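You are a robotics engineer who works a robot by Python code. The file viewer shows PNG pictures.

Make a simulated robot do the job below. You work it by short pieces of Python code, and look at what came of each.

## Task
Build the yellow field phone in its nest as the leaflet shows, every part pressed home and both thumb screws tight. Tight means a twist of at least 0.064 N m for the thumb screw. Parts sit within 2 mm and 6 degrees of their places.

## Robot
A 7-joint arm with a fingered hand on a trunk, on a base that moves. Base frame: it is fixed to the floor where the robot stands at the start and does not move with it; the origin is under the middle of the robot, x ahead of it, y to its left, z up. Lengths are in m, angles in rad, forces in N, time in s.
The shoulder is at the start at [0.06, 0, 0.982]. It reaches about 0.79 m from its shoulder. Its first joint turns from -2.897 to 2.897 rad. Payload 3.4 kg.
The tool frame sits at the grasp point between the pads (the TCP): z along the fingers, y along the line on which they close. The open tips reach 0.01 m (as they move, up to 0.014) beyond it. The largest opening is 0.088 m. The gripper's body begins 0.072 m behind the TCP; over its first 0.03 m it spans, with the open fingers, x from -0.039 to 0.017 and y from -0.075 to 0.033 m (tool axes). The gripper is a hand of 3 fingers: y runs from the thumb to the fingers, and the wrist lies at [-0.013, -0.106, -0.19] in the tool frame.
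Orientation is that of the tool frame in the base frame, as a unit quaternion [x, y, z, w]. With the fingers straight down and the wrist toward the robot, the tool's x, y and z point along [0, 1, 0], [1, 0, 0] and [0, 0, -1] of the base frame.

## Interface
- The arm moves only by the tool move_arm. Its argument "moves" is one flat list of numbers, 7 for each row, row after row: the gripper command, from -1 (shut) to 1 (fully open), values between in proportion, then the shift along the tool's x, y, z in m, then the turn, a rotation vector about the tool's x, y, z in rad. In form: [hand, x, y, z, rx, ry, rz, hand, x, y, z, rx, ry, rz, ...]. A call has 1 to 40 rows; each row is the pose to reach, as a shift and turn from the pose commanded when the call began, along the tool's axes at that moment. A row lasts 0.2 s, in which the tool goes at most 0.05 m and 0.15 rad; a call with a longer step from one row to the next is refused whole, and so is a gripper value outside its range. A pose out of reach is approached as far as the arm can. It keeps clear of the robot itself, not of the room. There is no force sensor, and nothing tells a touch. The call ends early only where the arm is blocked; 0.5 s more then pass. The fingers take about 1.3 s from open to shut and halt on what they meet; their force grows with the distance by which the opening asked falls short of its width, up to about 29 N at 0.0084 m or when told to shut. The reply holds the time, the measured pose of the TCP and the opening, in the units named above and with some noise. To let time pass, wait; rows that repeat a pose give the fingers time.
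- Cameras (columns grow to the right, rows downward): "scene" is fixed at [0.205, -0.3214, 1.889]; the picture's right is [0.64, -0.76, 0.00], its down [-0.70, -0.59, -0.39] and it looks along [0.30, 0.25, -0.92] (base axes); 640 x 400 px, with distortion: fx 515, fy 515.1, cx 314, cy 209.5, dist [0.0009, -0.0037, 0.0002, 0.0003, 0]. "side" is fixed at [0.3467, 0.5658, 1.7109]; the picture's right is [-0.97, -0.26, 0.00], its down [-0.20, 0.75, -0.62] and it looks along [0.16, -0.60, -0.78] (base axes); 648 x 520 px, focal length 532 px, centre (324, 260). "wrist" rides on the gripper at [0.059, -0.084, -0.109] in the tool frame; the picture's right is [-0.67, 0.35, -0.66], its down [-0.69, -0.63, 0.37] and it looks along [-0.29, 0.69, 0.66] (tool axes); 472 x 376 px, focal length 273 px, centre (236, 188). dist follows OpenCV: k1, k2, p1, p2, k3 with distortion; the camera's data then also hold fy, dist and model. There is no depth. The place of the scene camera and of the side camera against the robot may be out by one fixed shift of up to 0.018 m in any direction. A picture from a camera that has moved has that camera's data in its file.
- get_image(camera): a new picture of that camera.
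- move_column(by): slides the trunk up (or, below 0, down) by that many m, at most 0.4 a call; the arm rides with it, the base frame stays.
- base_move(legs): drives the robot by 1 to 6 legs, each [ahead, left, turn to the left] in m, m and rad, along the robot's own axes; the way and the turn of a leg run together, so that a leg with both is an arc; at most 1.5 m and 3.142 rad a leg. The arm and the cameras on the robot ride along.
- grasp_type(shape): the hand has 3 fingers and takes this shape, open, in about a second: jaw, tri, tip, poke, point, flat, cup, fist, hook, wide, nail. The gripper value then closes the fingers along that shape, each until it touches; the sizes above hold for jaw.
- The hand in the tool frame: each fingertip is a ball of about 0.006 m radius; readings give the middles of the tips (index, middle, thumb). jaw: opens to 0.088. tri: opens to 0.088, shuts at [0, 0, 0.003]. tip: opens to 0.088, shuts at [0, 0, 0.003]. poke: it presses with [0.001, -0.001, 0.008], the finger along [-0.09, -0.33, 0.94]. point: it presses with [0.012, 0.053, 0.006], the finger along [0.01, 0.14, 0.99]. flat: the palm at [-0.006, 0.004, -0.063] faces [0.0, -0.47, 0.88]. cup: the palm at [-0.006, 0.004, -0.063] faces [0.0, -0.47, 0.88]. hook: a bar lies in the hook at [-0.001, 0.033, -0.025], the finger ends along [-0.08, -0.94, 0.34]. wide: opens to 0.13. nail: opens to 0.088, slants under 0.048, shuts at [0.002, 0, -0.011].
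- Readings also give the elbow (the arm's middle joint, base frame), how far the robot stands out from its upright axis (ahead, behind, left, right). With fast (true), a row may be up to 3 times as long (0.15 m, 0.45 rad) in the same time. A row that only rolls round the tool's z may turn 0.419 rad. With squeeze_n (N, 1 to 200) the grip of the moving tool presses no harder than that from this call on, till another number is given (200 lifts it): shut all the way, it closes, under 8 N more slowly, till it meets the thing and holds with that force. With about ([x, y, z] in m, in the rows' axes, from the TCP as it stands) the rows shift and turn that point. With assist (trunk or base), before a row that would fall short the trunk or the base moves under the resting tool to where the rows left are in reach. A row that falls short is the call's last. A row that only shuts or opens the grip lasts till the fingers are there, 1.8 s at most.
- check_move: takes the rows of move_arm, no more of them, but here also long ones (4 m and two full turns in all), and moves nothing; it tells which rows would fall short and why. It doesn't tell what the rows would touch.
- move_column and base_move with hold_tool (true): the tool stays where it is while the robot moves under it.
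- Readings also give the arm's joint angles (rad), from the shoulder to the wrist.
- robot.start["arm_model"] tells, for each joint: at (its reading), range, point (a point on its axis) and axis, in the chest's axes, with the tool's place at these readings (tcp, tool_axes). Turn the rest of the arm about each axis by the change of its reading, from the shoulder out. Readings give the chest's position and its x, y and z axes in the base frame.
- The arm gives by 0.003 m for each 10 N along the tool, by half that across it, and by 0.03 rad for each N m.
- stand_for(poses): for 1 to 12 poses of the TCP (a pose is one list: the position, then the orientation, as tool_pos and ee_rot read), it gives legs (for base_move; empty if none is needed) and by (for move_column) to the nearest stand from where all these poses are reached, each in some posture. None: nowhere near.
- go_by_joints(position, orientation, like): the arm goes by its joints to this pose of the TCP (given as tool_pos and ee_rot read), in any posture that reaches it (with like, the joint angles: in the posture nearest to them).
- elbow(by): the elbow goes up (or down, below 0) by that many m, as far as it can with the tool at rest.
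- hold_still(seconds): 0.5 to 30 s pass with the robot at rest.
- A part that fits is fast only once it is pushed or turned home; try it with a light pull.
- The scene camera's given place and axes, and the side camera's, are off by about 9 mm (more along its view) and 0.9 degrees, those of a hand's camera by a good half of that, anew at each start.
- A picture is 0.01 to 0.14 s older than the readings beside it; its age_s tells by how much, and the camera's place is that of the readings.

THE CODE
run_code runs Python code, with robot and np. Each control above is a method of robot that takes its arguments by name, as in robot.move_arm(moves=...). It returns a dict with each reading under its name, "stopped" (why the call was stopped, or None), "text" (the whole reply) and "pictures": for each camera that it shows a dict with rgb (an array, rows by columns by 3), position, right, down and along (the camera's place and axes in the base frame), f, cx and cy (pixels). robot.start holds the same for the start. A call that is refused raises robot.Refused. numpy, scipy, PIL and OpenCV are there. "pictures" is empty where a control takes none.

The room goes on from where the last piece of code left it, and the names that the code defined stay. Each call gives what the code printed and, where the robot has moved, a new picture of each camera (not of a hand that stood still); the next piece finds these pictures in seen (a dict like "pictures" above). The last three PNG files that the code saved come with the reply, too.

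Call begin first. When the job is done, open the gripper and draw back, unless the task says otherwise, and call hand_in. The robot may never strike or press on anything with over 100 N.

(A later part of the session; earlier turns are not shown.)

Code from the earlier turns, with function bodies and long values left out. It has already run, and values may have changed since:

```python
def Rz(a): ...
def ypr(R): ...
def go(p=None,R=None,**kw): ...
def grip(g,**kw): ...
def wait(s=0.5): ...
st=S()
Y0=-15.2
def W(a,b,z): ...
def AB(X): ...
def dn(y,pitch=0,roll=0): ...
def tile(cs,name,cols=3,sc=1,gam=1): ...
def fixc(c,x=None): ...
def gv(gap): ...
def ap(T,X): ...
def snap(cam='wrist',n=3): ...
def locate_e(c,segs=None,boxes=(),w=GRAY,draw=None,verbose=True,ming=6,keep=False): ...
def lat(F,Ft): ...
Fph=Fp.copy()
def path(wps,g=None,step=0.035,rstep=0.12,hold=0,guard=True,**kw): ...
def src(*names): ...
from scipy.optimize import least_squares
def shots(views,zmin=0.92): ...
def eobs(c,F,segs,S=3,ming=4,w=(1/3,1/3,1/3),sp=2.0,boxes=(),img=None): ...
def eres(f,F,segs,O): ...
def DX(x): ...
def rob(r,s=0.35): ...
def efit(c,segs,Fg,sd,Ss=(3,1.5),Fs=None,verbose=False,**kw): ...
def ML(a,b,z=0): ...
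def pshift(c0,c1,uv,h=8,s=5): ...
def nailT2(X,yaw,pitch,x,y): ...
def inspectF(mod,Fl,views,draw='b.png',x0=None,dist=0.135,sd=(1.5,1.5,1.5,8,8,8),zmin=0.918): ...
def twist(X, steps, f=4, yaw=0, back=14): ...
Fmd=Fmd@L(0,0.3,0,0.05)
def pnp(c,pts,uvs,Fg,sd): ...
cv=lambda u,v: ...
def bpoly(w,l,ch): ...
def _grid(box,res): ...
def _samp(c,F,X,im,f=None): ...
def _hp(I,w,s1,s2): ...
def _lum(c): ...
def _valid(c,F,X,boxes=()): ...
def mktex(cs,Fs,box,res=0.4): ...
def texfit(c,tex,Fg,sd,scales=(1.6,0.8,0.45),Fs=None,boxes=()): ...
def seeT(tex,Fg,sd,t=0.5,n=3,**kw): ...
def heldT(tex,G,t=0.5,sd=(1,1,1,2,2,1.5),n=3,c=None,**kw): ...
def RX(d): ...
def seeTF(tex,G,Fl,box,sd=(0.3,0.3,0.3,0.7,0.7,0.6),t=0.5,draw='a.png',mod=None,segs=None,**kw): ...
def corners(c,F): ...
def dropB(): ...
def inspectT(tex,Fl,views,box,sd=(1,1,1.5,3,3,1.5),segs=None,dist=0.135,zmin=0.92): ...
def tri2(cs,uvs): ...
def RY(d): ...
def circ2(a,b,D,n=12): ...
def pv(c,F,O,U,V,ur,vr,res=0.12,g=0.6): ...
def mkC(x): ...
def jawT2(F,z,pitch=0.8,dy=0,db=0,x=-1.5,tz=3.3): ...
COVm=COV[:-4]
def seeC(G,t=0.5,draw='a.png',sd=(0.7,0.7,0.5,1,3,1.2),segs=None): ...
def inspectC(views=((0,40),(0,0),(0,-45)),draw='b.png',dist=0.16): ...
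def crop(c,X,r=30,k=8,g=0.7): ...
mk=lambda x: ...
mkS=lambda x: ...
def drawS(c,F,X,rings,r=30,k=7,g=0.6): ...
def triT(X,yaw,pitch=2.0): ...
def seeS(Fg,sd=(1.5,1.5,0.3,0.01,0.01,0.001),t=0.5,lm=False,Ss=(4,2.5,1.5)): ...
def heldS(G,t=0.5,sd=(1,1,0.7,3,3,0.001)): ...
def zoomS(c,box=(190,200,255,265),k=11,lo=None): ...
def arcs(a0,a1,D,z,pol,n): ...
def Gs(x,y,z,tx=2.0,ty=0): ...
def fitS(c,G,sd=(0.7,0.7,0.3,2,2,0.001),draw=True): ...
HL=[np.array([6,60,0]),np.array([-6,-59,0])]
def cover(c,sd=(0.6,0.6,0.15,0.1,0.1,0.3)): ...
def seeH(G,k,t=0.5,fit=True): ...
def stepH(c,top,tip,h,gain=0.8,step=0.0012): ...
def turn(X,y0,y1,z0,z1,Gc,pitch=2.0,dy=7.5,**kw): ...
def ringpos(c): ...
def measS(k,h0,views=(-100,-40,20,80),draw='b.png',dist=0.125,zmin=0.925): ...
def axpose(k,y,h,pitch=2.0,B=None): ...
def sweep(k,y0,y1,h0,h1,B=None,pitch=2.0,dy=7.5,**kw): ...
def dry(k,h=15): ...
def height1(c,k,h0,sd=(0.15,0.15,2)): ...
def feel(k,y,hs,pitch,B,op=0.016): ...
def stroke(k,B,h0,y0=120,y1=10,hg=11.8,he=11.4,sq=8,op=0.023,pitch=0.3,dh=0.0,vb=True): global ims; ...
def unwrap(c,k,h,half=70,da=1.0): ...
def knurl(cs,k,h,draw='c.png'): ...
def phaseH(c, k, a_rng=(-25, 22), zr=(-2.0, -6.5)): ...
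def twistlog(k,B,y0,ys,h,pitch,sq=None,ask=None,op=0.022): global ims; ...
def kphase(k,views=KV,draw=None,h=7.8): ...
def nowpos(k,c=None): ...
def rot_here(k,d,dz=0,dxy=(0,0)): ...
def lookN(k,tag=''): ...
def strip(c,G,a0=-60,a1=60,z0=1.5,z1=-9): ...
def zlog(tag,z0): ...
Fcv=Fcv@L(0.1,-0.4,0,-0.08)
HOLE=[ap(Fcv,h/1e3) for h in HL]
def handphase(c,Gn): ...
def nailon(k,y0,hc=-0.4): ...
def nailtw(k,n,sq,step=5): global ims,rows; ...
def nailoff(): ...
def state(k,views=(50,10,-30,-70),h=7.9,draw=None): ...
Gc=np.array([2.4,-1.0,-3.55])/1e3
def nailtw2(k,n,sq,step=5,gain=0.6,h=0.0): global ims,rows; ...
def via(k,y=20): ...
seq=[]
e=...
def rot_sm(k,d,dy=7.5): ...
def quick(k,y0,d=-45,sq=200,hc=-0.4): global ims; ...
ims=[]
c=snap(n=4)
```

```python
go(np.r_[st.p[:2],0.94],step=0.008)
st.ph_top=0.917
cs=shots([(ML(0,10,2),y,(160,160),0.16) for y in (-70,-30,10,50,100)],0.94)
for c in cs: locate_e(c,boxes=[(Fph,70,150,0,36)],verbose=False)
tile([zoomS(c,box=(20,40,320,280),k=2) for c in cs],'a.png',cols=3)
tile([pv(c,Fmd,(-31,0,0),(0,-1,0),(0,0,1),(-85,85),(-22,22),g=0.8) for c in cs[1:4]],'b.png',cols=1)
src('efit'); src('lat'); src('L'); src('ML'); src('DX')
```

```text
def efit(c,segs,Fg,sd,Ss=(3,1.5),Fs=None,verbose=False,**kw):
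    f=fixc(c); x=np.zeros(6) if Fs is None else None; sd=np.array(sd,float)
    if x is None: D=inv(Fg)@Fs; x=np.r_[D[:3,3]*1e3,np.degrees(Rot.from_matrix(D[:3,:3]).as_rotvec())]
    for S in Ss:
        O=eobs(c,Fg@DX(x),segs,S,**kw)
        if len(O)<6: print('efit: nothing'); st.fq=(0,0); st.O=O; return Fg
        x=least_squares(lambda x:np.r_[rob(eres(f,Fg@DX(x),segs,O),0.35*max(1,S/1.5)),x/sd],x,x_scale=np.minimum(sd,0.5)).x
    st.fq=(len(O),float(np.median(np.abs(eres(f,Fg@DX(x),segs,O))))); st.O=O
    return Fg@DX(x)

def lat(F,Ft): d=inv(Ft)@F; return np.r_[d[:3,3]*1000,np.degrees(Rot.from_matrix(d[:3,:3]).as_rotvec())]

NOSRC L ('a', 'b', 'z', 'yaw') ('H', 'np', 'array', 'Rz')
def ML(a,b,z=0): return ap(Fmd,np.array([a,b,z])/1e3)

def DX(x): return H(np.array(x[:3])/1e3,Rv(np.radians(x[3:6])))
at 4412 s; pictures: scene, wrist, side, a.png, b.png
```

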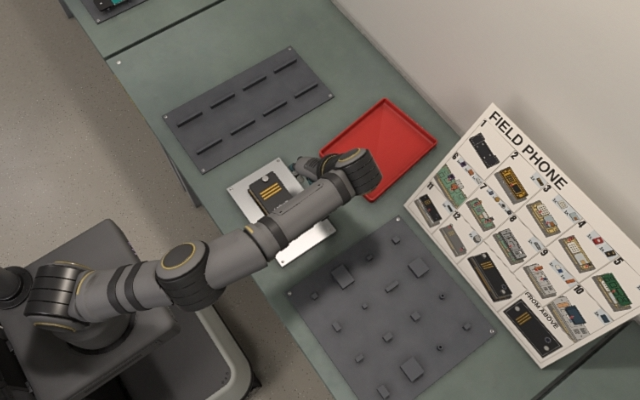

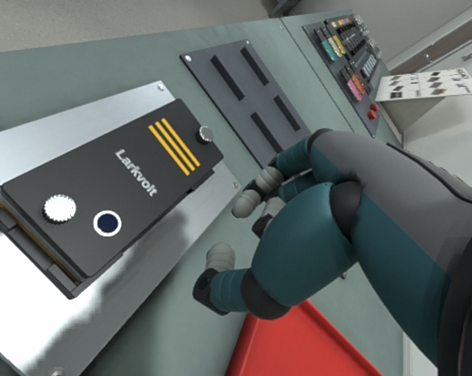

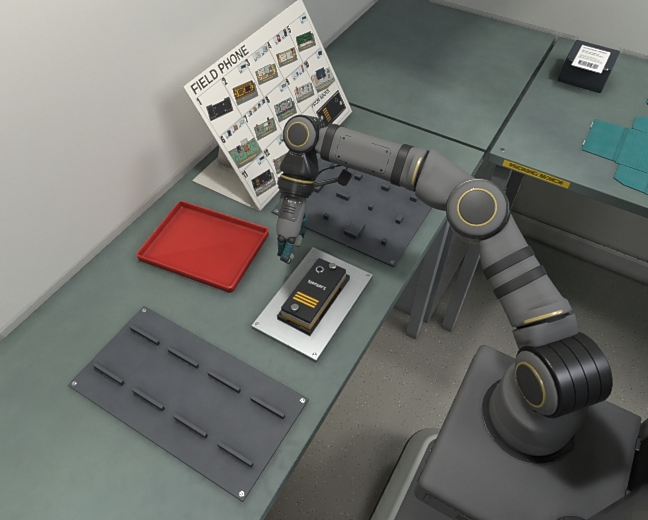

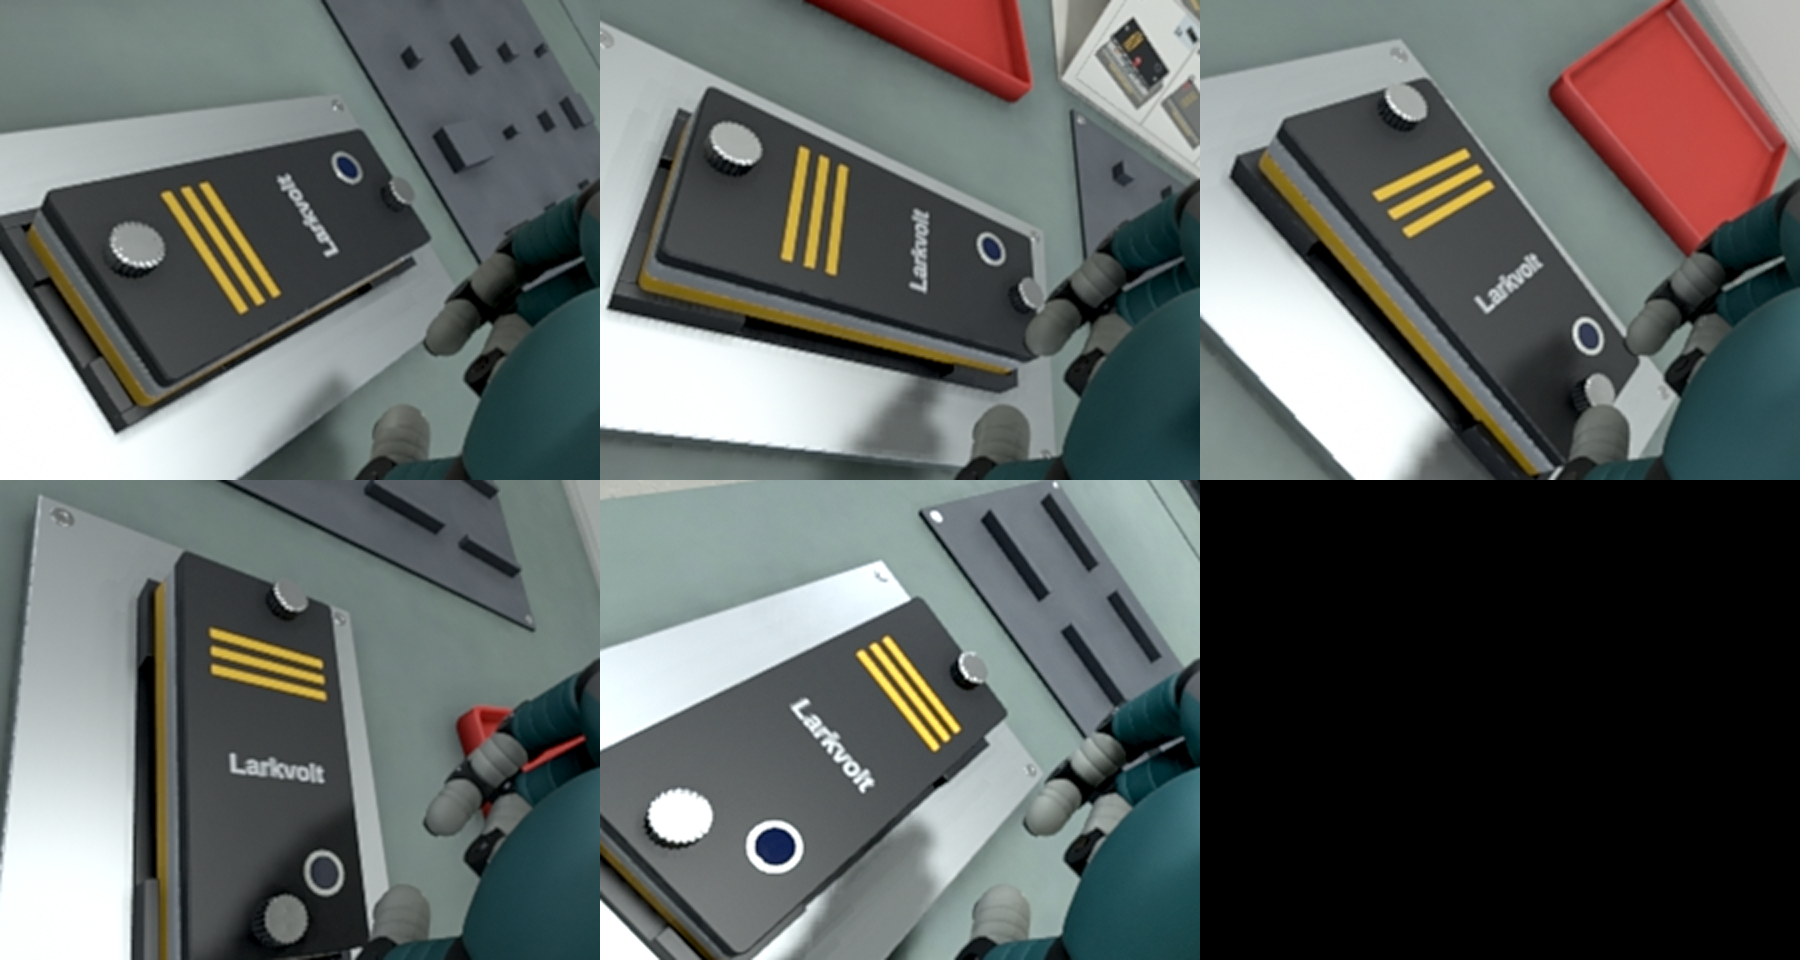

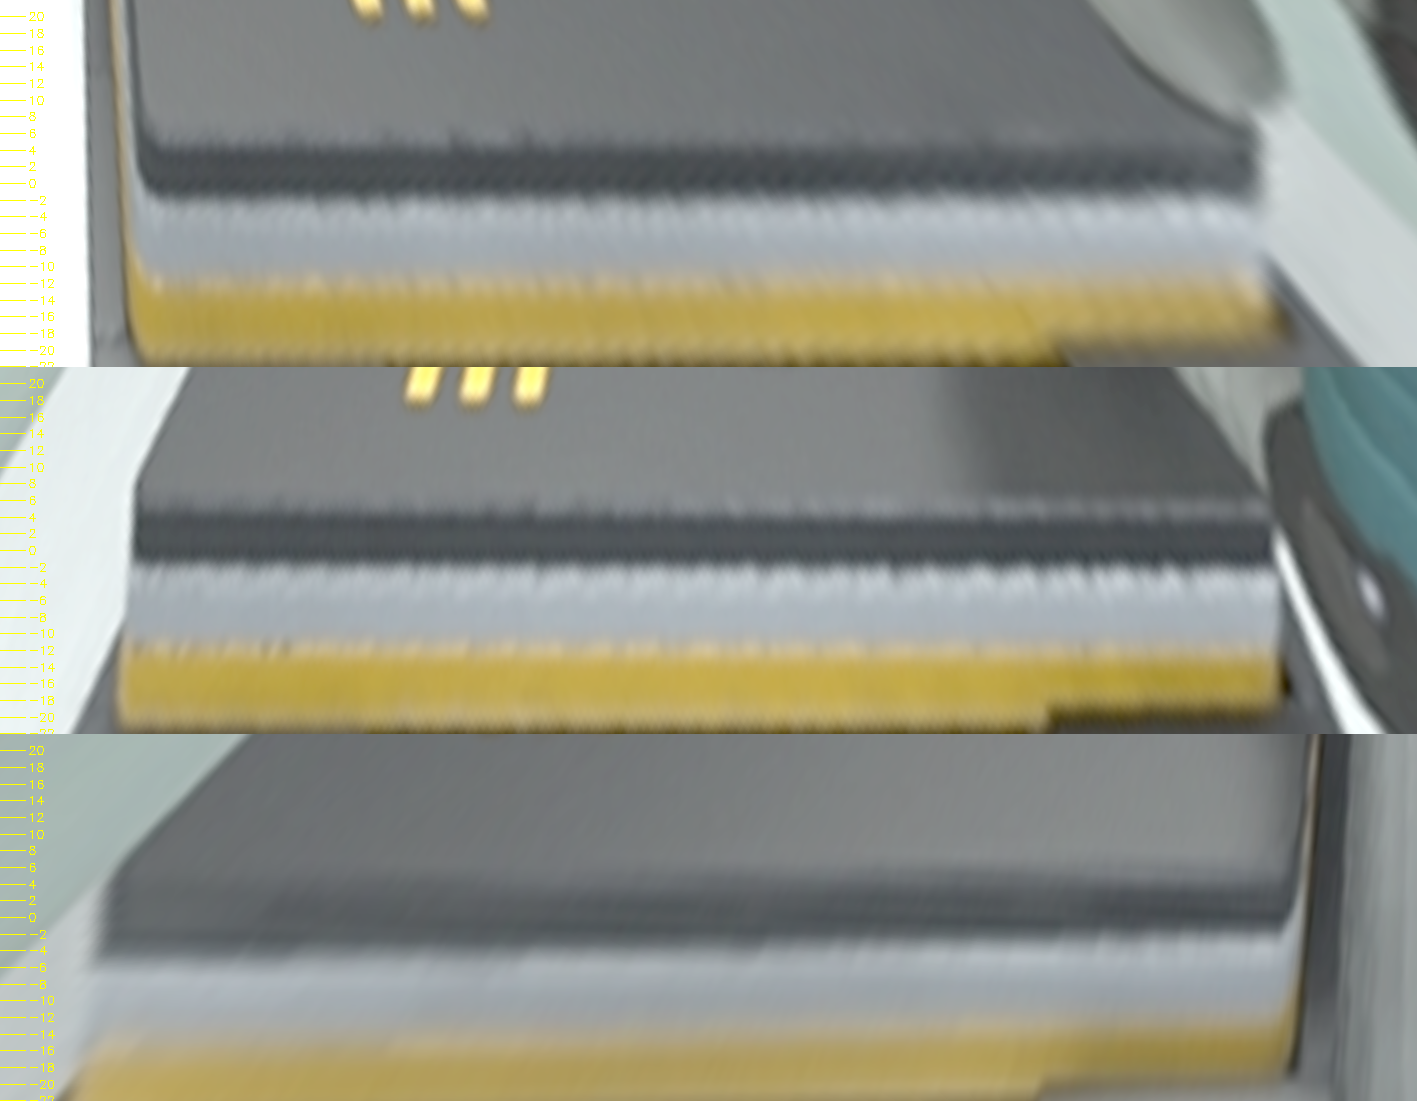

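```python
print(type(COVm),len(COVm)); print(np.round(np.array([np.r_[s[0],s[1]] for s in COVm])*1e3,1) if np.max(np.abs(COVm[0][0]))<1 else [ (np.round(s[0],1),np.round(s[1],1)) for s in COVm])
def fitcov(cs,x0,Ss=(8,5,3,1.5)):
    x=np.array(x0,float); fs=[fixc(c) for c in cs]
    for S in Ss:
        Os=[eobs(c,Fcv@DX(x),COVm,S,ming=2.5) for c in cs]
        x=least_squares(lambda x:np.r_[np.concatenate([rob(eres(f,Fcv@DX(x),COVm,O),0.35*max(1,S/1.5)) for f,O in zip(fs,Os) if len(O)]),x/20],x).x
    print('  x',x.round(2),[(len(O),round(float(np.median(np.abs(eres(f,Fcv@DX(x),COVm,O)))),2)) for f,O in zip(fs,Os) if len(O)])
    return x
for x0 in ([0,0,3,1,0,0],[-1,0,4,1,0,2],[-1,0,5,0,0,1],[0,0,3,2,2,1]):
    x=fitcov(cs,x0)
print(lat(Fcv,Fph).round(2))
```

```text
<class 'list'> 44
[(array([21.6, 40.1,  0.5]), array([-21.6,  40.1,   0.5])), (array([-22.3,  39.4,   0.5]), array([-22.3,  37.4,   0.5])), (array([-21.6,  36.7,   0.5]), array([21.6, 36.7,  0.5])), (array([22.3, 37.4,  0.5]), array([22.3, 39.4,  0.5])), (array([21.6, 33.1,  0.5]), array([-21.6,  33.1,   0.5])), (array([-22.3,  32.4,   0.5]), array([-22.3,  30.4,   0.5])), (array([-21.6,  29.7,   0.5]), array([21.6, 29.7,  0.5])), (array([22.3, 30.4,  0.5]), array([22.3, 32.4,  0.5])), (array([21.6, 26.1,  0.5]), array([-21.6,  26.1,   0.5])), (array([-22.3,  25.4,   0.5]), array([-22.3,  23.4,   0.5])), (array([-21.6,  22.7,   0.5]), array([21.6, 22.7,  0.5])), (array([22.3, 23.4,  0.5]), array([22.3, 25.4,  0.5])), (array([ 22.2, -43.8,   0.3]), array([ 21.2, -40.1,   0.3])), (array([ 21. , -39.8,   0.3]), array([ 18.3, -37. ,   0.3])), (array([ 18. , -36.8,   0.3]), array([ 14.2, -35.8,   0.3])), (array([ 13.9, -35.8,   0.3]), array([ 10.1, -36.8,   0.3])), (array([  9.8, -37. ,   0.3]), array([  7.1,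 -39.8,   0.3])), (array([  6.9, -40.1,   0.3]), array([  5.9, -43.8,   0.3])), (array([  5.9, -44.2,   0.3]), array([  6.9, -47.9,   0.3])), (array([  7.1, -48.3,   0.3]), array([  9.8, -51. ,   0.3])), (array([ 10.1, -51.2,   0.3]), array([ 13.9, -52.2,   0.3])), (array([ 14.2, -52.2,   0.3]), array([ 18. , -51.2,   0.3])), (array([ 18.3, -51. ,   0.3]), array([ 21. , -48.3,   0.3])), (array([ 21.2, -47.9,   0.3]), array([ 22.2, -44.2,   0.3])), (array([ 19.7, -43.8,   0.3]), array([ 18.2, -40.2,   0.3])), (array([ 17.9, -39.9,   0.3]), array([ 14.2, -38.4,   0.3])), (array([ 13.9, -38.4,   0.3]), array([ 10.2, -39.9,   0.3])), (array([  9.9, -40.2,   0.3]), array([  8.4, -43.8,   0.3])), (array([  8.4, -44.2,   0.3]), array([  9.9, -47.9,   0.3])), (array([ 10.2, -48.1,   0.3]), array([ 13.9, -49.6,   0.3])), (array([ 14.2, -49.6,   0.3]), array([ 17.9, -48.1,   0.3])), (array([ 18.2, -47.9,   0.3]), array([ 19.7, -44.2,   0.3])), (array([ 8.3, 60.1,  0. ]), array([ 7.2, 61.9,  0. ])), (array([ 7.1, 62. ,  0. ]), array([ 4.9, 62. ,  0. ])), (array([ 4.8, 61.9,  0. ]), array([ 3.7, 60.1,  0. ])), (array([ 3.7, 59.9,  0. ]), array([ 4.8, 58.1,  0. ])), (array([ 4.9, 58. ,  0. ]), array([ 7.1, 58. ,  0. ])), (array([ 7.2, 58.1,  0. ]), array([ 8.3, 59.9,  0. ])), (array([ -3.7, -58.9,   0. ]), array([ -4.8, -57.1,   0. ])), (array([ -4.9, -57. ,   0. ]), array([ -7.1, -57. ,   0. ])), (array([ -7.2, -57.1,   0. ]), array([ -8.3, -58.9,   0. ])), (array([ -8.3, -59.1,   0. ]), array([ -7.2, -60.9,   0. ])), (array([ -7.1, -61. ,   0. ]), array([ -4.9, -61. ,   0. ])), (array([ -4.8, -60.9,   0. ]), array([ -3.7, -59.1,   0. ]))]
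  x [-0.51  0.14  3.83  2.48  1.35  1.33] [(154, 0.05), (155, 0.31), (155, 0.36), (154, 0.15), (150, 0.41)]
  x [-0.51  0.14  3.83  2.48  1.35  1.33] [(154, 0.05), (155, 0.31), (155, 0.36), (154, 0.15), (150, 0.41)]
  x [-0.51  0.14  3.83  2.48  1.35  1.32] [(154, 0.05), (155, 0.31), (155, 0.36), (154, 0.15), (150, 0.41)]
  x [-0.51  0.14  3.83  2.48  1.35  1.33] [(154, 0.05), (155, 0.31), (155, 0.36), (154, 0.15), (150, 0.41)]
[-0.29  0.36 24.79  0.    0.   -0.14]
at 4412 s; pictures: none, as the robot has not moved
```

```python
Fcv0=Fcv.copy(); HOLE0=[h.copy() for h in HOLE]
Fd=Fcv0@DX(x); Hn=ap(Fd,np.array(HL[0])/1e3); print(HL[0],(AB(Hn-HOLE0[0])*1e3).round(2))
def covfree(c,F0):
    locate_e(c,boxes=[(Fph,70,150,0,36)],verbose=False); F=efit(c,COVm,F0,(2,2,3,2,2,2),Ss=(6,3,1.5),ming=2.5); c['Fcv']=F; return F
go(np.r_[st.p[:2],0.94]); go(np.r_[Hn[:2],0.94],dn(30)); R=dn(-25,2.5)
grip(gv(0.021),squeeze_n=200)
go(Hn+[0,0,0.022]-R@Gc,R); go(Hn+[0,0,0.011]-R@Gc,step=0.004); wait(0.5); c=snap(n=3); F=covfree(c,Fd)
e=AB(c['P']+c['Rt']@Gc-Hn)*1e3; print(e.round(1),lat(F,Fcv0).round(2),st.fq,(c['tips']*1e3).round(1).tolist(),st.last['finger_gap'])
go(st.p+W(-0.9*e[0],-0.9*e[1],4-e[2])/1e3,step=0.003); wait(0.5); c=snap(n=3); F=covfree(c,Fd)
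e=AB(c['P']+c['Rt']@Gc-Hn)*1e3; print(e.round(1),lat(F,Fcv0).round(2),st.fq)
tile([zoomS(c,box=(120,120,320,320),k=4)],'a.png',cols=1)
```

```text
[ 6 60  0] [-1.87  0.22  6.3 ]
[-2.4  1.9 11.1] [-0.61  0.24  5.14  0.64  2.67  0.38] (29, 0.13254287986500357) [[2.6, 16.4, -9.4], [-8.1, -2.5, -40.5], [1.2, -16.8, -11.7]] 0.0212
[-1.5  1.2  4.3] [-1.04  0.46  2.89  3.71  0.69  0.88] (19, 0.13353154743771273)
at 4420 s; pictures: scene, wrist, side, a.png
```

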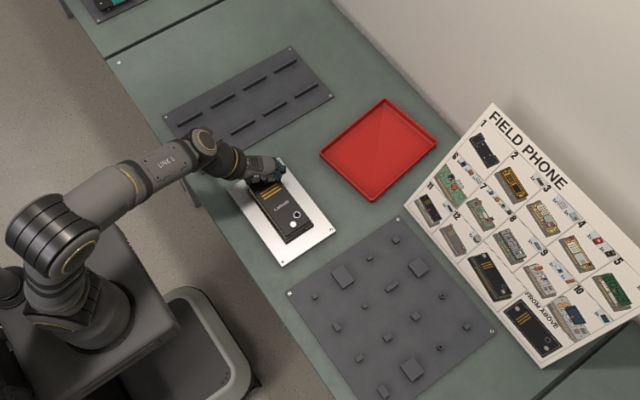

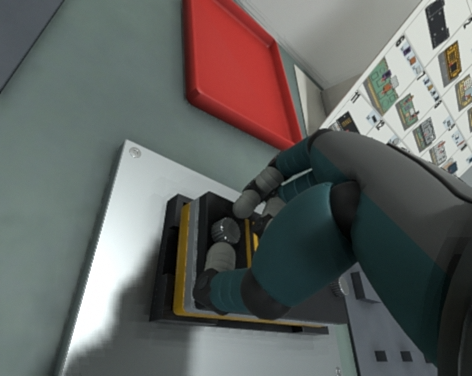

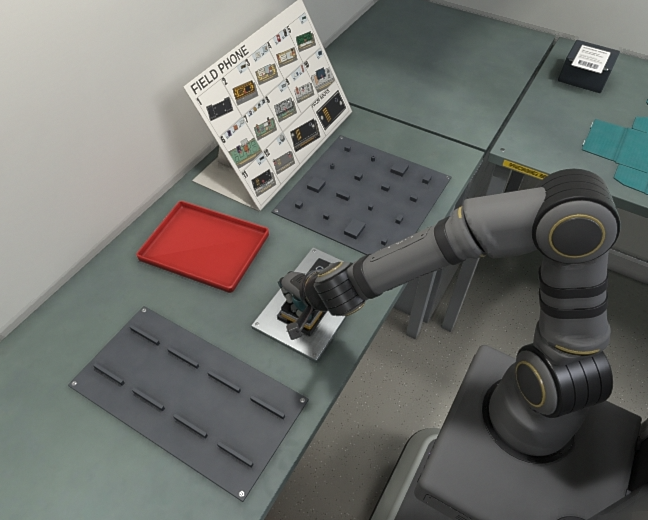

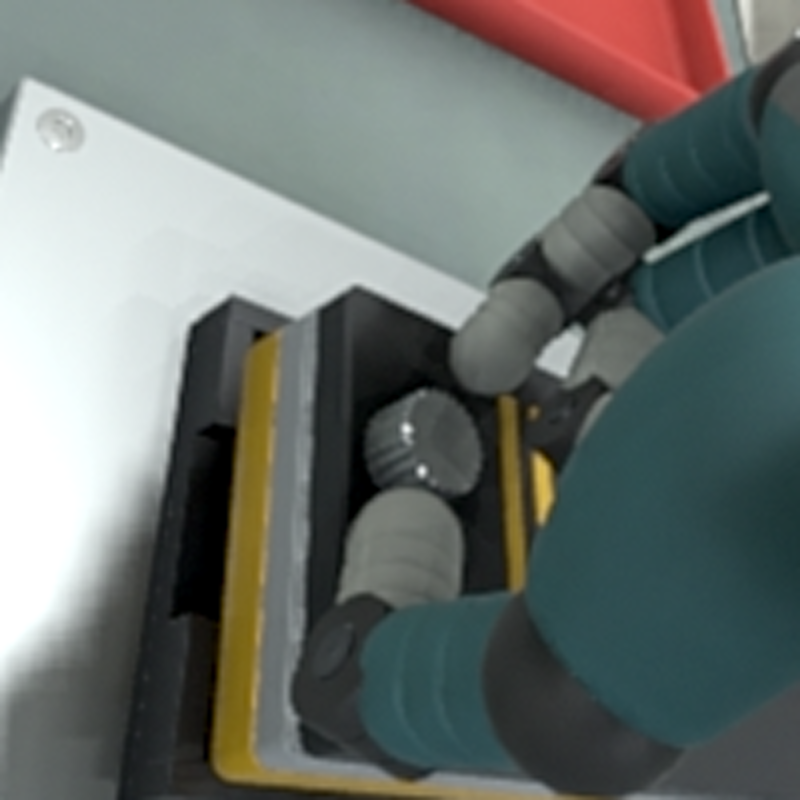

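```python
def yel(c):
    im=c['rgb'].astype(float)[150:340,140:215]; return int(((im[...,0]>1.5*im[...,2]+15)&(im[...,1]>1.2*im[...,2]+10)).sum())
go(st.p+W(-0.8*e[0],-0.8*e[1],0.8-e[2])/1e3,step=0.0015); u=np.array([np.cos(np.radians(-20)),np.sin(np.radians(-20))]); ims=[]; y0_=None
for i in range(9):
    if i: go(st.p+W(u[0],u[1],0)/1e3,step=0.001)
    wait(0.5); c=snap(n=2); locate_e(c,boxes=[(Fph,70,150,0,36)],verbose=False); e=AB(c['P']+c['Rt']@Gc-Hn)*1e3; yv=yel(c); y0_=y0_ or yv
    print(i,e.round(1),yv,(c['tips'][[0,2]]*1e3).round(1).tolist()); ims.append(zoomS(c,box=(130,170,290,335),k=2))
    if yv<0.75*y0_: print('sank'); break
tile(ims,'a.png',cols=5)
```

```text
0 [ 1.1 -1.1  0.3] 1226 [[2.6, 16.4, -9.4], [1.2, -16.8, -11.7]]
1 [ 2.4 -1.8  0.1] 1231 [[2.6, 16.4, -9.4], [1.8, -17.7, -11.9]]
2 [ 2.3 -1.3  1.1] 1228 [[2.6, 16.4, -9.4], [1.3, -17.1, -11.2]]
3 [ 4.  -2.4  0.3] 1245 [[2.6, 16.4, -9.4], [2.4, -18.1, -11.9]]
4 [ 4.8 -2.4 -0.1] 1249 [[2.6, 16.4, -9.4], [1.4, -17.1, -11.2]]
5 [ 6.  -3.2 -0.3] 708 [[2.6, 16.4, -9.4], [1.5, -16.9, -12.1]]
sank
at 4427 s; pictures: scene, wrist, side, a.png
```

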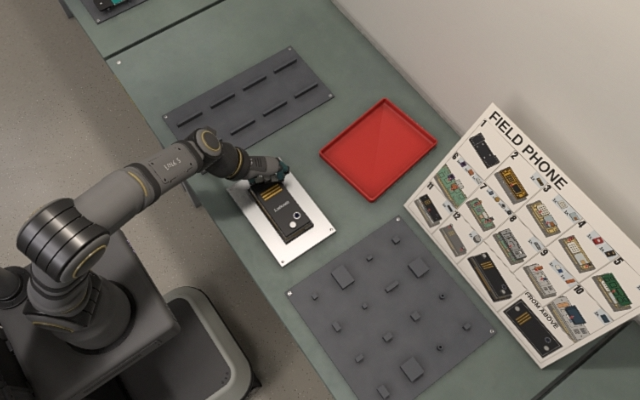

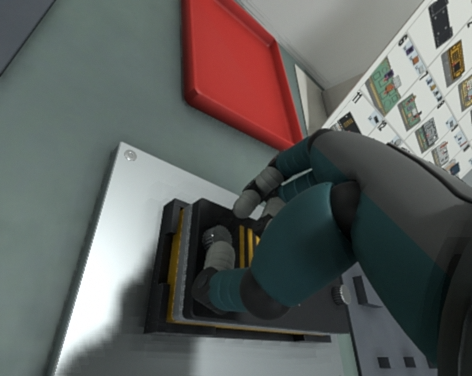

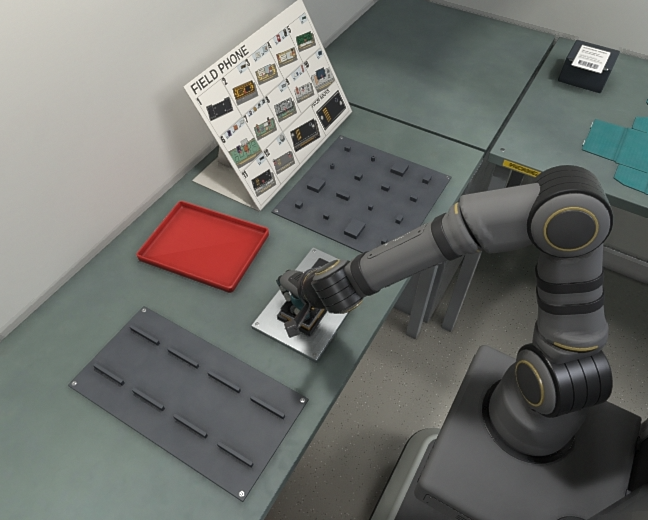

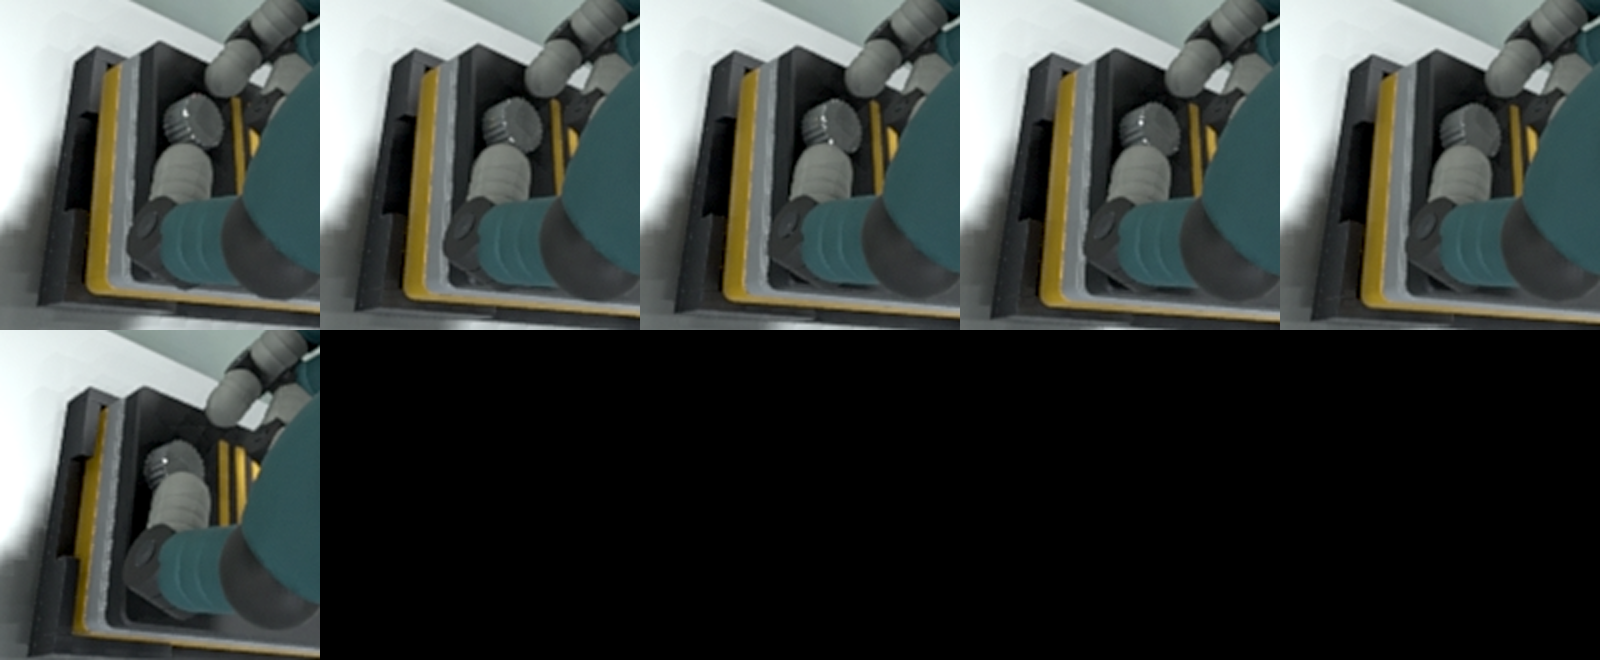

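```python
go(st.p+[0,0,0.02],step=0.005)
cs=shots([(ML(0,10,2),y,(160,160),0.16) for y in (-70,-30,10,50,100)],0.935)
for c in cs: locate_e(c,boxes=[(Fph,70,150,0,36)],verbose=False)
x=fitcov(cs,[0,0,0,0,0,0])
tile([zoomS(c,box=(20,40,320,280),k=2) for c in cs],'a.png',cols=3)
if abs(x[2])<0.6 and abs(x[3])<0.5:
    st.ph_top=0.907
    o=state(0,views=(100,50,-10,-70))
```

```text
x [-0.04 -0.19  0.23 -0.01  0.05  0.14] [(154, 0.1), (155, 0.37), (154, 0.38), (155, 0.15), (135, 0.34)]
  screw 0 ab [-0.04 -0.16] height 7.97 tilt [-0.2 -1.3] n [20, 24, 32, 32] cover [ 0.17 -0.04  0.08]
  knurl phase [(10.7, 0.8), (10.5, 1.3), (10.8, 1.4), (9.1, 1.2)]
  phase 10.3  strength 4.6 of 4.7
at 4452 s; pictures: scene, wrist, side, a.png
```

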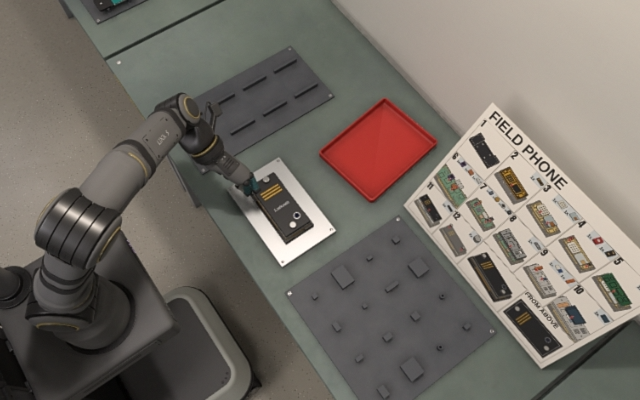

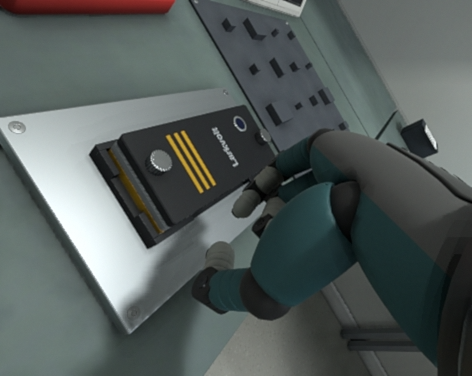

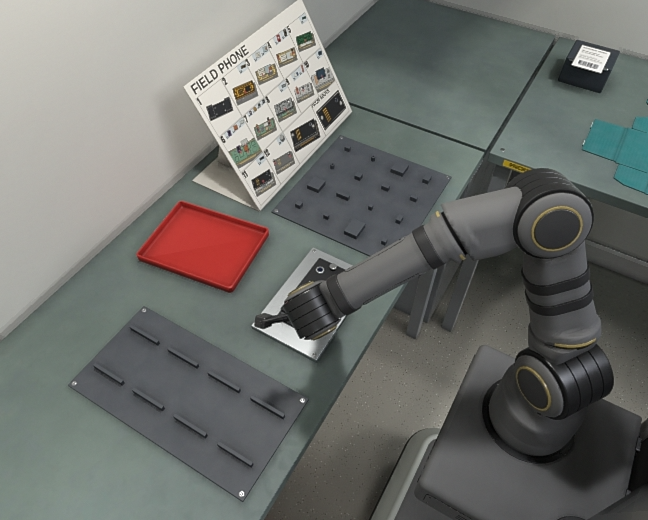

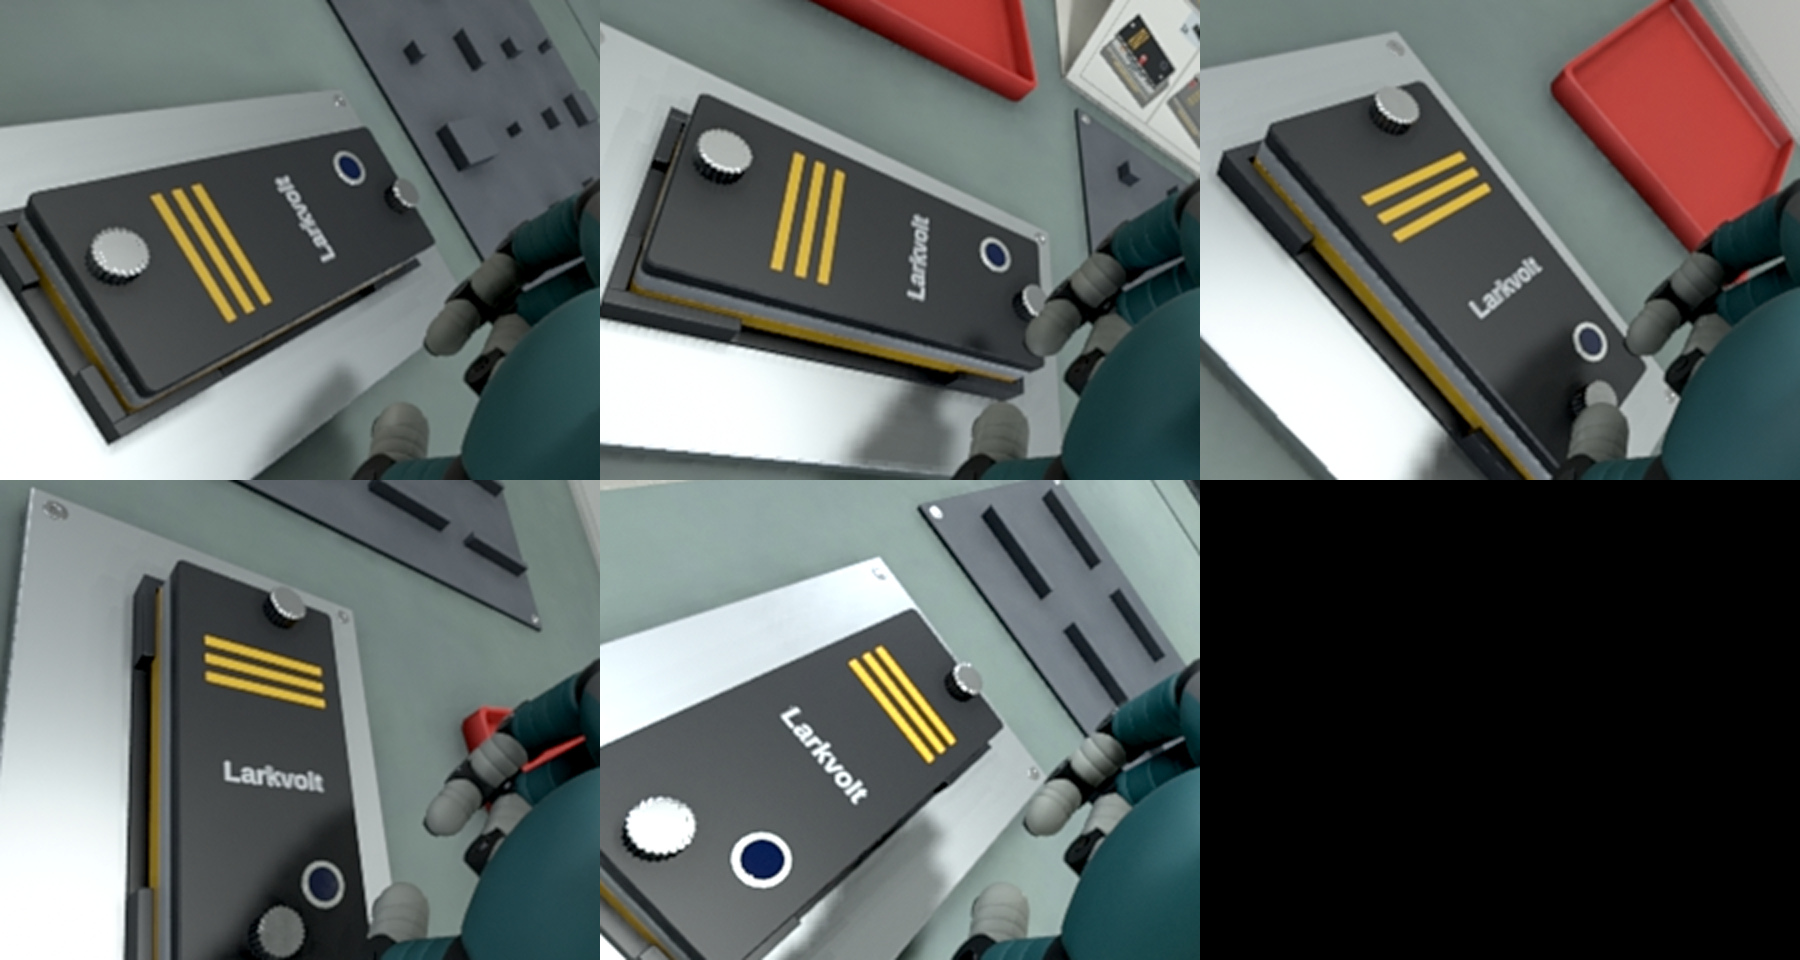

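```python
def nailoff():
    global ims
    grip(gv(0.024),squeeze_n=200); wait(1.0); c=snap(n=2); print('  open: gap',st.last['finger_gap'],(c['tips'][[0,2]]*1e3).round(1).tolist()); ims.append(zoomS(c,box=(180,170,280,290),k=3))
    if st.last['finger_gap']<0.021: raise RuntimeError('fingers not free')
    go(st.p+[0,0,0.003],step=0.0015); wait(0.5); c=snap(n=2); ims.append(zoomS(c,box=(180,170,280,290),k=3))
    go(st.p+[0,0,0.006],step=0.002); go(st.p+[0,0,0.012],step=0.006)
VA=(100,50,0,-50)
oA0=state(1,views=VA,h=7.8)
print(st.last['joint angles'],ypr(st.R)[0]-Y0)
```

```text
screw 1 ab [-0.01 -0.02] height 7.88 tilt [ 1.7 -1.1] n [24, 32, 32, 32] cover [-0.1  -0.11  0.11]
  knurl phase [(10.7, 1.5), (11.8, 1.1), (13.6, 1.4), (11.2, 1.7)]
  phase 11.7  strength 5.1 of 5.7
[-2.337, -1.061, -2.171, 0.96, -0.182, 1.6, -1.82] 100.0
at 4463 s; pictures: scene, wrist, side
```

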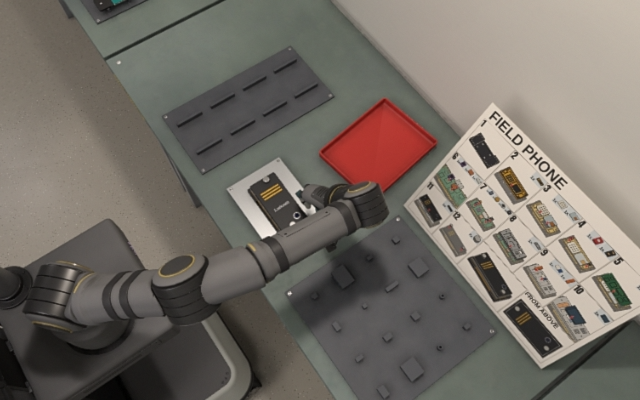

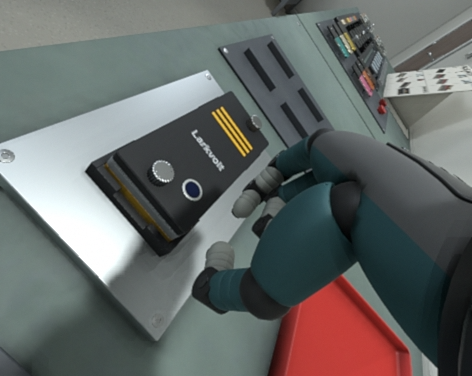

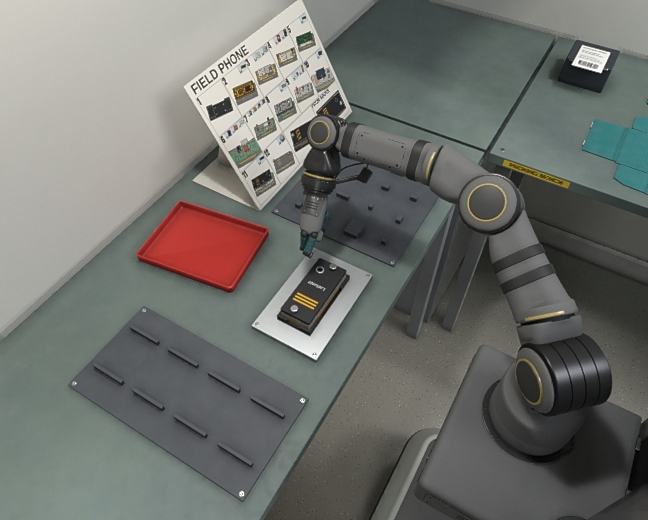

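```python
ims=[];rows=[]
c,e=nailon(1,100)
log=nailtw2(1,10,200,gain=0.4)
nailoff()
tile(ims,'a.png',cols=6)
oA1=state(1,views=VA,h=7.8)
```

```text
hand [-3.   1.6  9.7] tips [[-6.2, 18.4, 16.3], [0.8, -14.3, 17.4]] [[2.6, 16.4, -9.4], [1.5, -16.9, -12.1]] gap 0.0207 h-cmd [-3.   1.2 -0.4]
  hand [-0.3  0.5  2.9] tips [[-3.5, 17.4, 9.5], [3.4, -15.3, 10.7]] [[2.6, 16.4, -9.4], [1.5, -16.9, -12.1]] gap 0.0207 h-cmd [-3.1  1.4 -0. ]
  hand [ 0.1  0.2 -0.3] tips [[-3.1, 17.0, 6.4], [3.8, -16.6, 7.1]] [[2.6, 16.4, -9.4], [1.7, -17.8, -11.7]] gap 0.0209 h-cmd [-3.1  1.4  0.9]
     0 slip   0.0 (ph  2.4 amp 1.31) head [  2.1  -0.1 -11.8] hand [-0.2 -0.6 -0.7] gap 0.0089 [[2.9, 8.5, -10.6], [2.4, -11.5, -11.9]]
    -5 slip   5.1 (ph  7.4 amp 0.93) head [  2.2  -0.5 -11.8] hand [ 0.  -0.4 -0.3] gap 0.0078 [[3.2, 9.2, -10.2], [1.1, -13.1, -12.0]]
   -10 slip   9.2 (ph 11.6 amp 1.53) head [  1.9  -0.7 -11.8] hand [-0.4 -0.1 -0.1] gap 0.0078 [[3.2, 9.2, -10.2], [0.0, -11.9, -11.7]]
   -15 slip  14.9 (ph  2.3 amp 1.76) head [  1.6  -0.7 -11.8] hand [-0.7 -0.4 -0. ] gap 0.007 [[3.2, 9.2, -10.2], [0.0, -11.9, -11.7]]
   -20 slip  15.6 (ph  3.0 amp 1.44) head [  2.1  -0.8 -11.8] hand [-0.2 -0.1 -0. ] gap 0.007 [[3.2, 9.2, -10.2], [0.0, -11.9, -11.7]]
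   -25 slip  17.0 (ph  4.3 amp 1.47) head [  2.7  -0.9 -11.7] hand [-0.4  0.1  0.1] gap 0.007 [[3.2, 9.2, -10.2], [0.4, -11.8, -11.9]]
   -30 slip  20.7 (ph  8.0 amp 1.81) head [  3.5  -0.7 -11.7] hand [ 0.5 -0.3  0.2] gap 0.0069 [[3.2, 9.2, -10.2], [0.4, -11.8, -11.9]]
   -35 slip  22.7 (ph 10.1 amp 1.81) head [  3.5  -0.9 -11.6] hand [ 0.7 -0.3 -0.2] gap 0.0069 [[3.2, 9.2, -10.2], [0.4, -11.8, -11.9]]
efit: nothing
   -40 slip  29.4 (ph  1.7 amp 2.16) head [  2.4  -1.  -11.7] hand [ 1.1 -0.1 -0.6] gap 0.0071 [[3.7, 8.4, -10.2], [0.4, -11.8, -11.9]]
efit: nothing
   -45 slip  34.8 (ph  7.2 amp 2.12) head [  2.4  -1.  -11.7] hand [ 0.6 -0.2  0.3] gap 0.0071 [[3.7, 8.4, -10.2], [0.4, -11.8, -11.9]]
   -50 slip  36.0 (ph  8.3 amp 1.52) head [  2.6  -0.9 -11.7] hand [ 1.  -0.7  0.5] gap 0.0066 [[3.6, 9.4, -10.1], [1.6, -11.7, -11.8]]
  open: gap 0.0257 [[1.6, 17.7, -10.7], [1.6, -19.4, -11.9]]
  screw 1 ab [-0.08 -0.01] height 7.93 tilt [ 0.8 -1.2] n [32, 32, 32, 24] cover [-0.37  0.39 -0.03]
  knurl phase [(8.8, 0.4), (3.2, 0.9), (4.6, 1.3), (3.3, 1.6)]
  phase 3.9  strength 3.5 of 4.2
at 4502 s; pictures: scene, wrist, side, a.png
```

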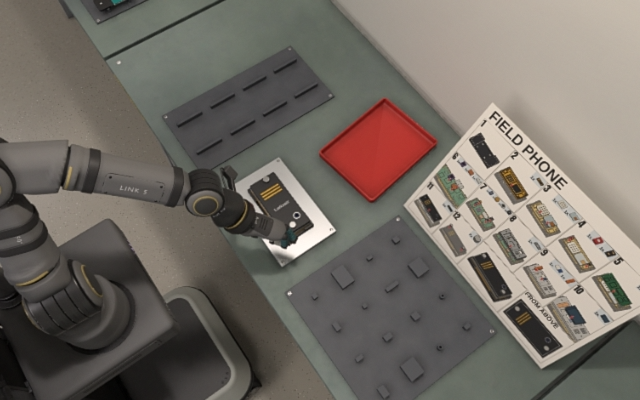

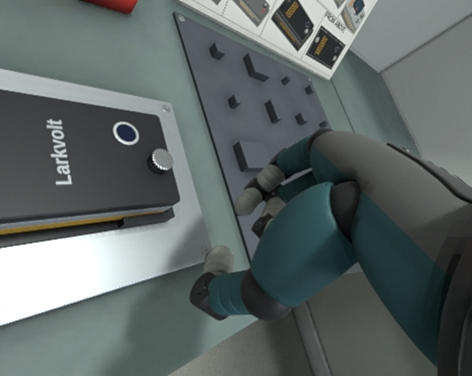

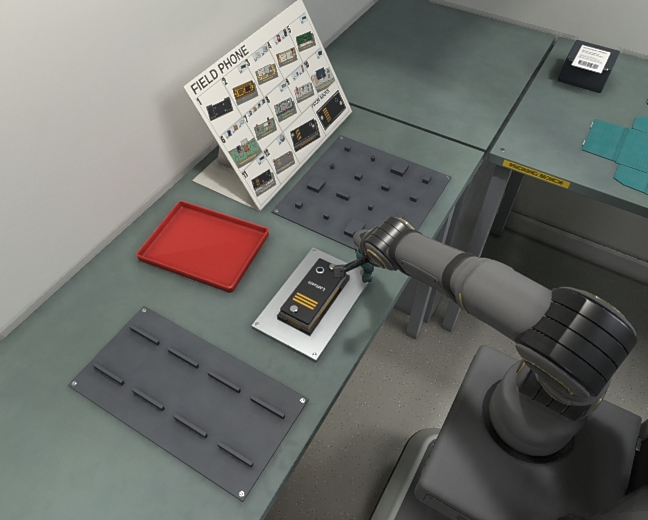

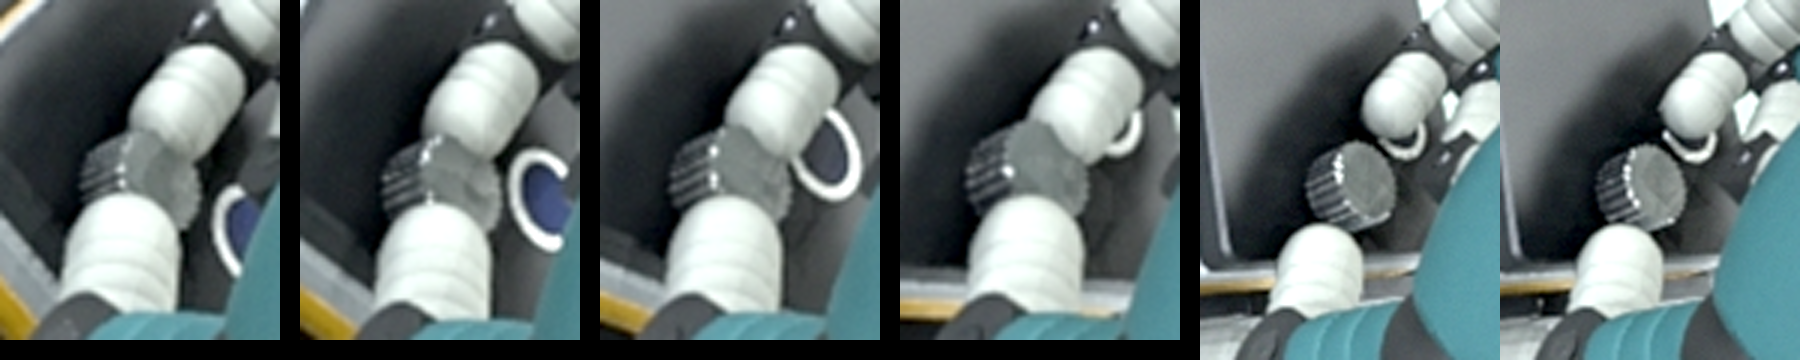

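```python
via(1); ims=[];rows=[]
c,e=nailon(1,85)
log=nailtw2(1,9,200,gain=0.4)
nailoff()
tile(ims,'a.png',cols=6)
oA2=state(1,views=VA,h=7.8)
```

```text
hand [-3.   1.3 10. ] tips [[-0.5, 17.9, 17.3], [-4.0, -16.2, 16.7]] [[1.4, 16.1, -10.2], [1.7, -18.2, -11.0]] gap 0.0209 h-cmd [-3.3  1.7 -0. ]
  hand [ 0.  -0.8  3.2] tips [[2.5, 15.9, 10.5], [-0.9, -18.2, 10.0]] [[1.4, 16.1, -10.2], [1.7, -18.2, -11.0]] gap 0.0209 h-cmd [-3.1  0.7  0.6]
  hand [-0.3  0.  -0.6] tips [[1.9, 16.3, 7.9], [-1.2, -17.4, 6.2]] [[1.6, 15.7, -11.4], [1.7, -18.2, -11.0]] gap 0.0223 h-cmd [-3.4  1.1  1.3]
     0 slip   0.0 (ph  7.3 amp 1.90) head [  2.5   0.  -11.8] hand [-0.6 -0.7  0.1] gap 0.0102 [[2.3, 10.2, -9.4], [1.4, -15.3, -11.0]]
    -5 slip   6.1 (ph 13.4 amp 1.36) head [  2.3  -0.2 -11.8] hand [-1.  -0.4  0.3] gap 0.0091 [[2.3, 10.2, -9.4], [0.2, -14.9, -11.0]]
   -10 slip  10.6 (ph  2.9 amp 1.05) head [  1.8  -0.3 -11.8] hand [-1.3 -0.4  0.6] gap 0.0085 [[2.3, 10.2, -9.4], [-0.7, -14.5, -10.2]]
   -15 slip  15.3 (ph  7.6 amp 1.51) head [  2.6  -0.1 -11.8] hand [-0.5 -0.7  0.8] gap 0.0085 [[2.3, 10.2, -9.4], [-0.7, -14.5, -10.2]]
   -20 slip  16.6 (ph  8.9 amp 2.02) head [  3.2  -0.3 -11.7] hand [ 0.2 -1.   0.6] gap 0.0085 [[2.3, 10.2, -9.4], [-0.7, -14.5, -10.2]]
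efit: nothing
   -25 slip  16.8 (ph  9.1 amp 0.98) head [  2.4  -1.  -11.7] hand [ 1.4 -1.6  0.3] gap 0.0084 [[2.3, 10.2, -9.4], [-0.7, -14.5, -10.2]]
efit: nothing
   -30 slip  14.1 (ph  6.4 amp 1.09) head [  2.4  -1.  -11.7] hand [ 1.7 -2.4  0.1] gap 0.0085 [[2.3, 10.2, -9.4], [-0.7, -14.5, -10.2]]
   -35 slip  15.6 (ph  7.9 amp 1.53) head [  2.4  -1.3 -11.7] hand [ 1.8 -2.5 -0.2] gap 0.0084 [[2.3, 10.2, -9.4], [-0.7, -14.5, -10.2]]
   -40 slip  20.1 (ph 12.4 amp 1.32) head [  1.9  -1.3 -11.7] hand [ 2.  -2.4  0.2] gap 0.007 [[2.7, 7.4, -11.1], [-4.0, -13.1, -11.4]]
   -45 slip  17.7 (ph 10.0 amp 1.02) head [  2.2  -1.5 -11.7] hand [ 1.3 -1.8  0.4] gap 0.0061 [[2.7, 7.4, -11.1], [-6.4, -12.0, -10.9]]
  open: gap 0.0261 [[1.0, 19.0, -11.1], [-0.9, -21.2, -10.7]]
  screw 1 ab [0.24 0.06] height 7.65 tilt [ 1.2 -1.3] n [32, 32, 32, 24] cover [0.25 0.29 0.11]
  knurl phase [(0.5, 0.2), (5.2, 0.8), (5.1, 1.4), (2.8, 1.3)]
  phase 4.2  strength 3.2 of 3.7
at 4546 s; pictures: scene, wrist, side, a.png
```

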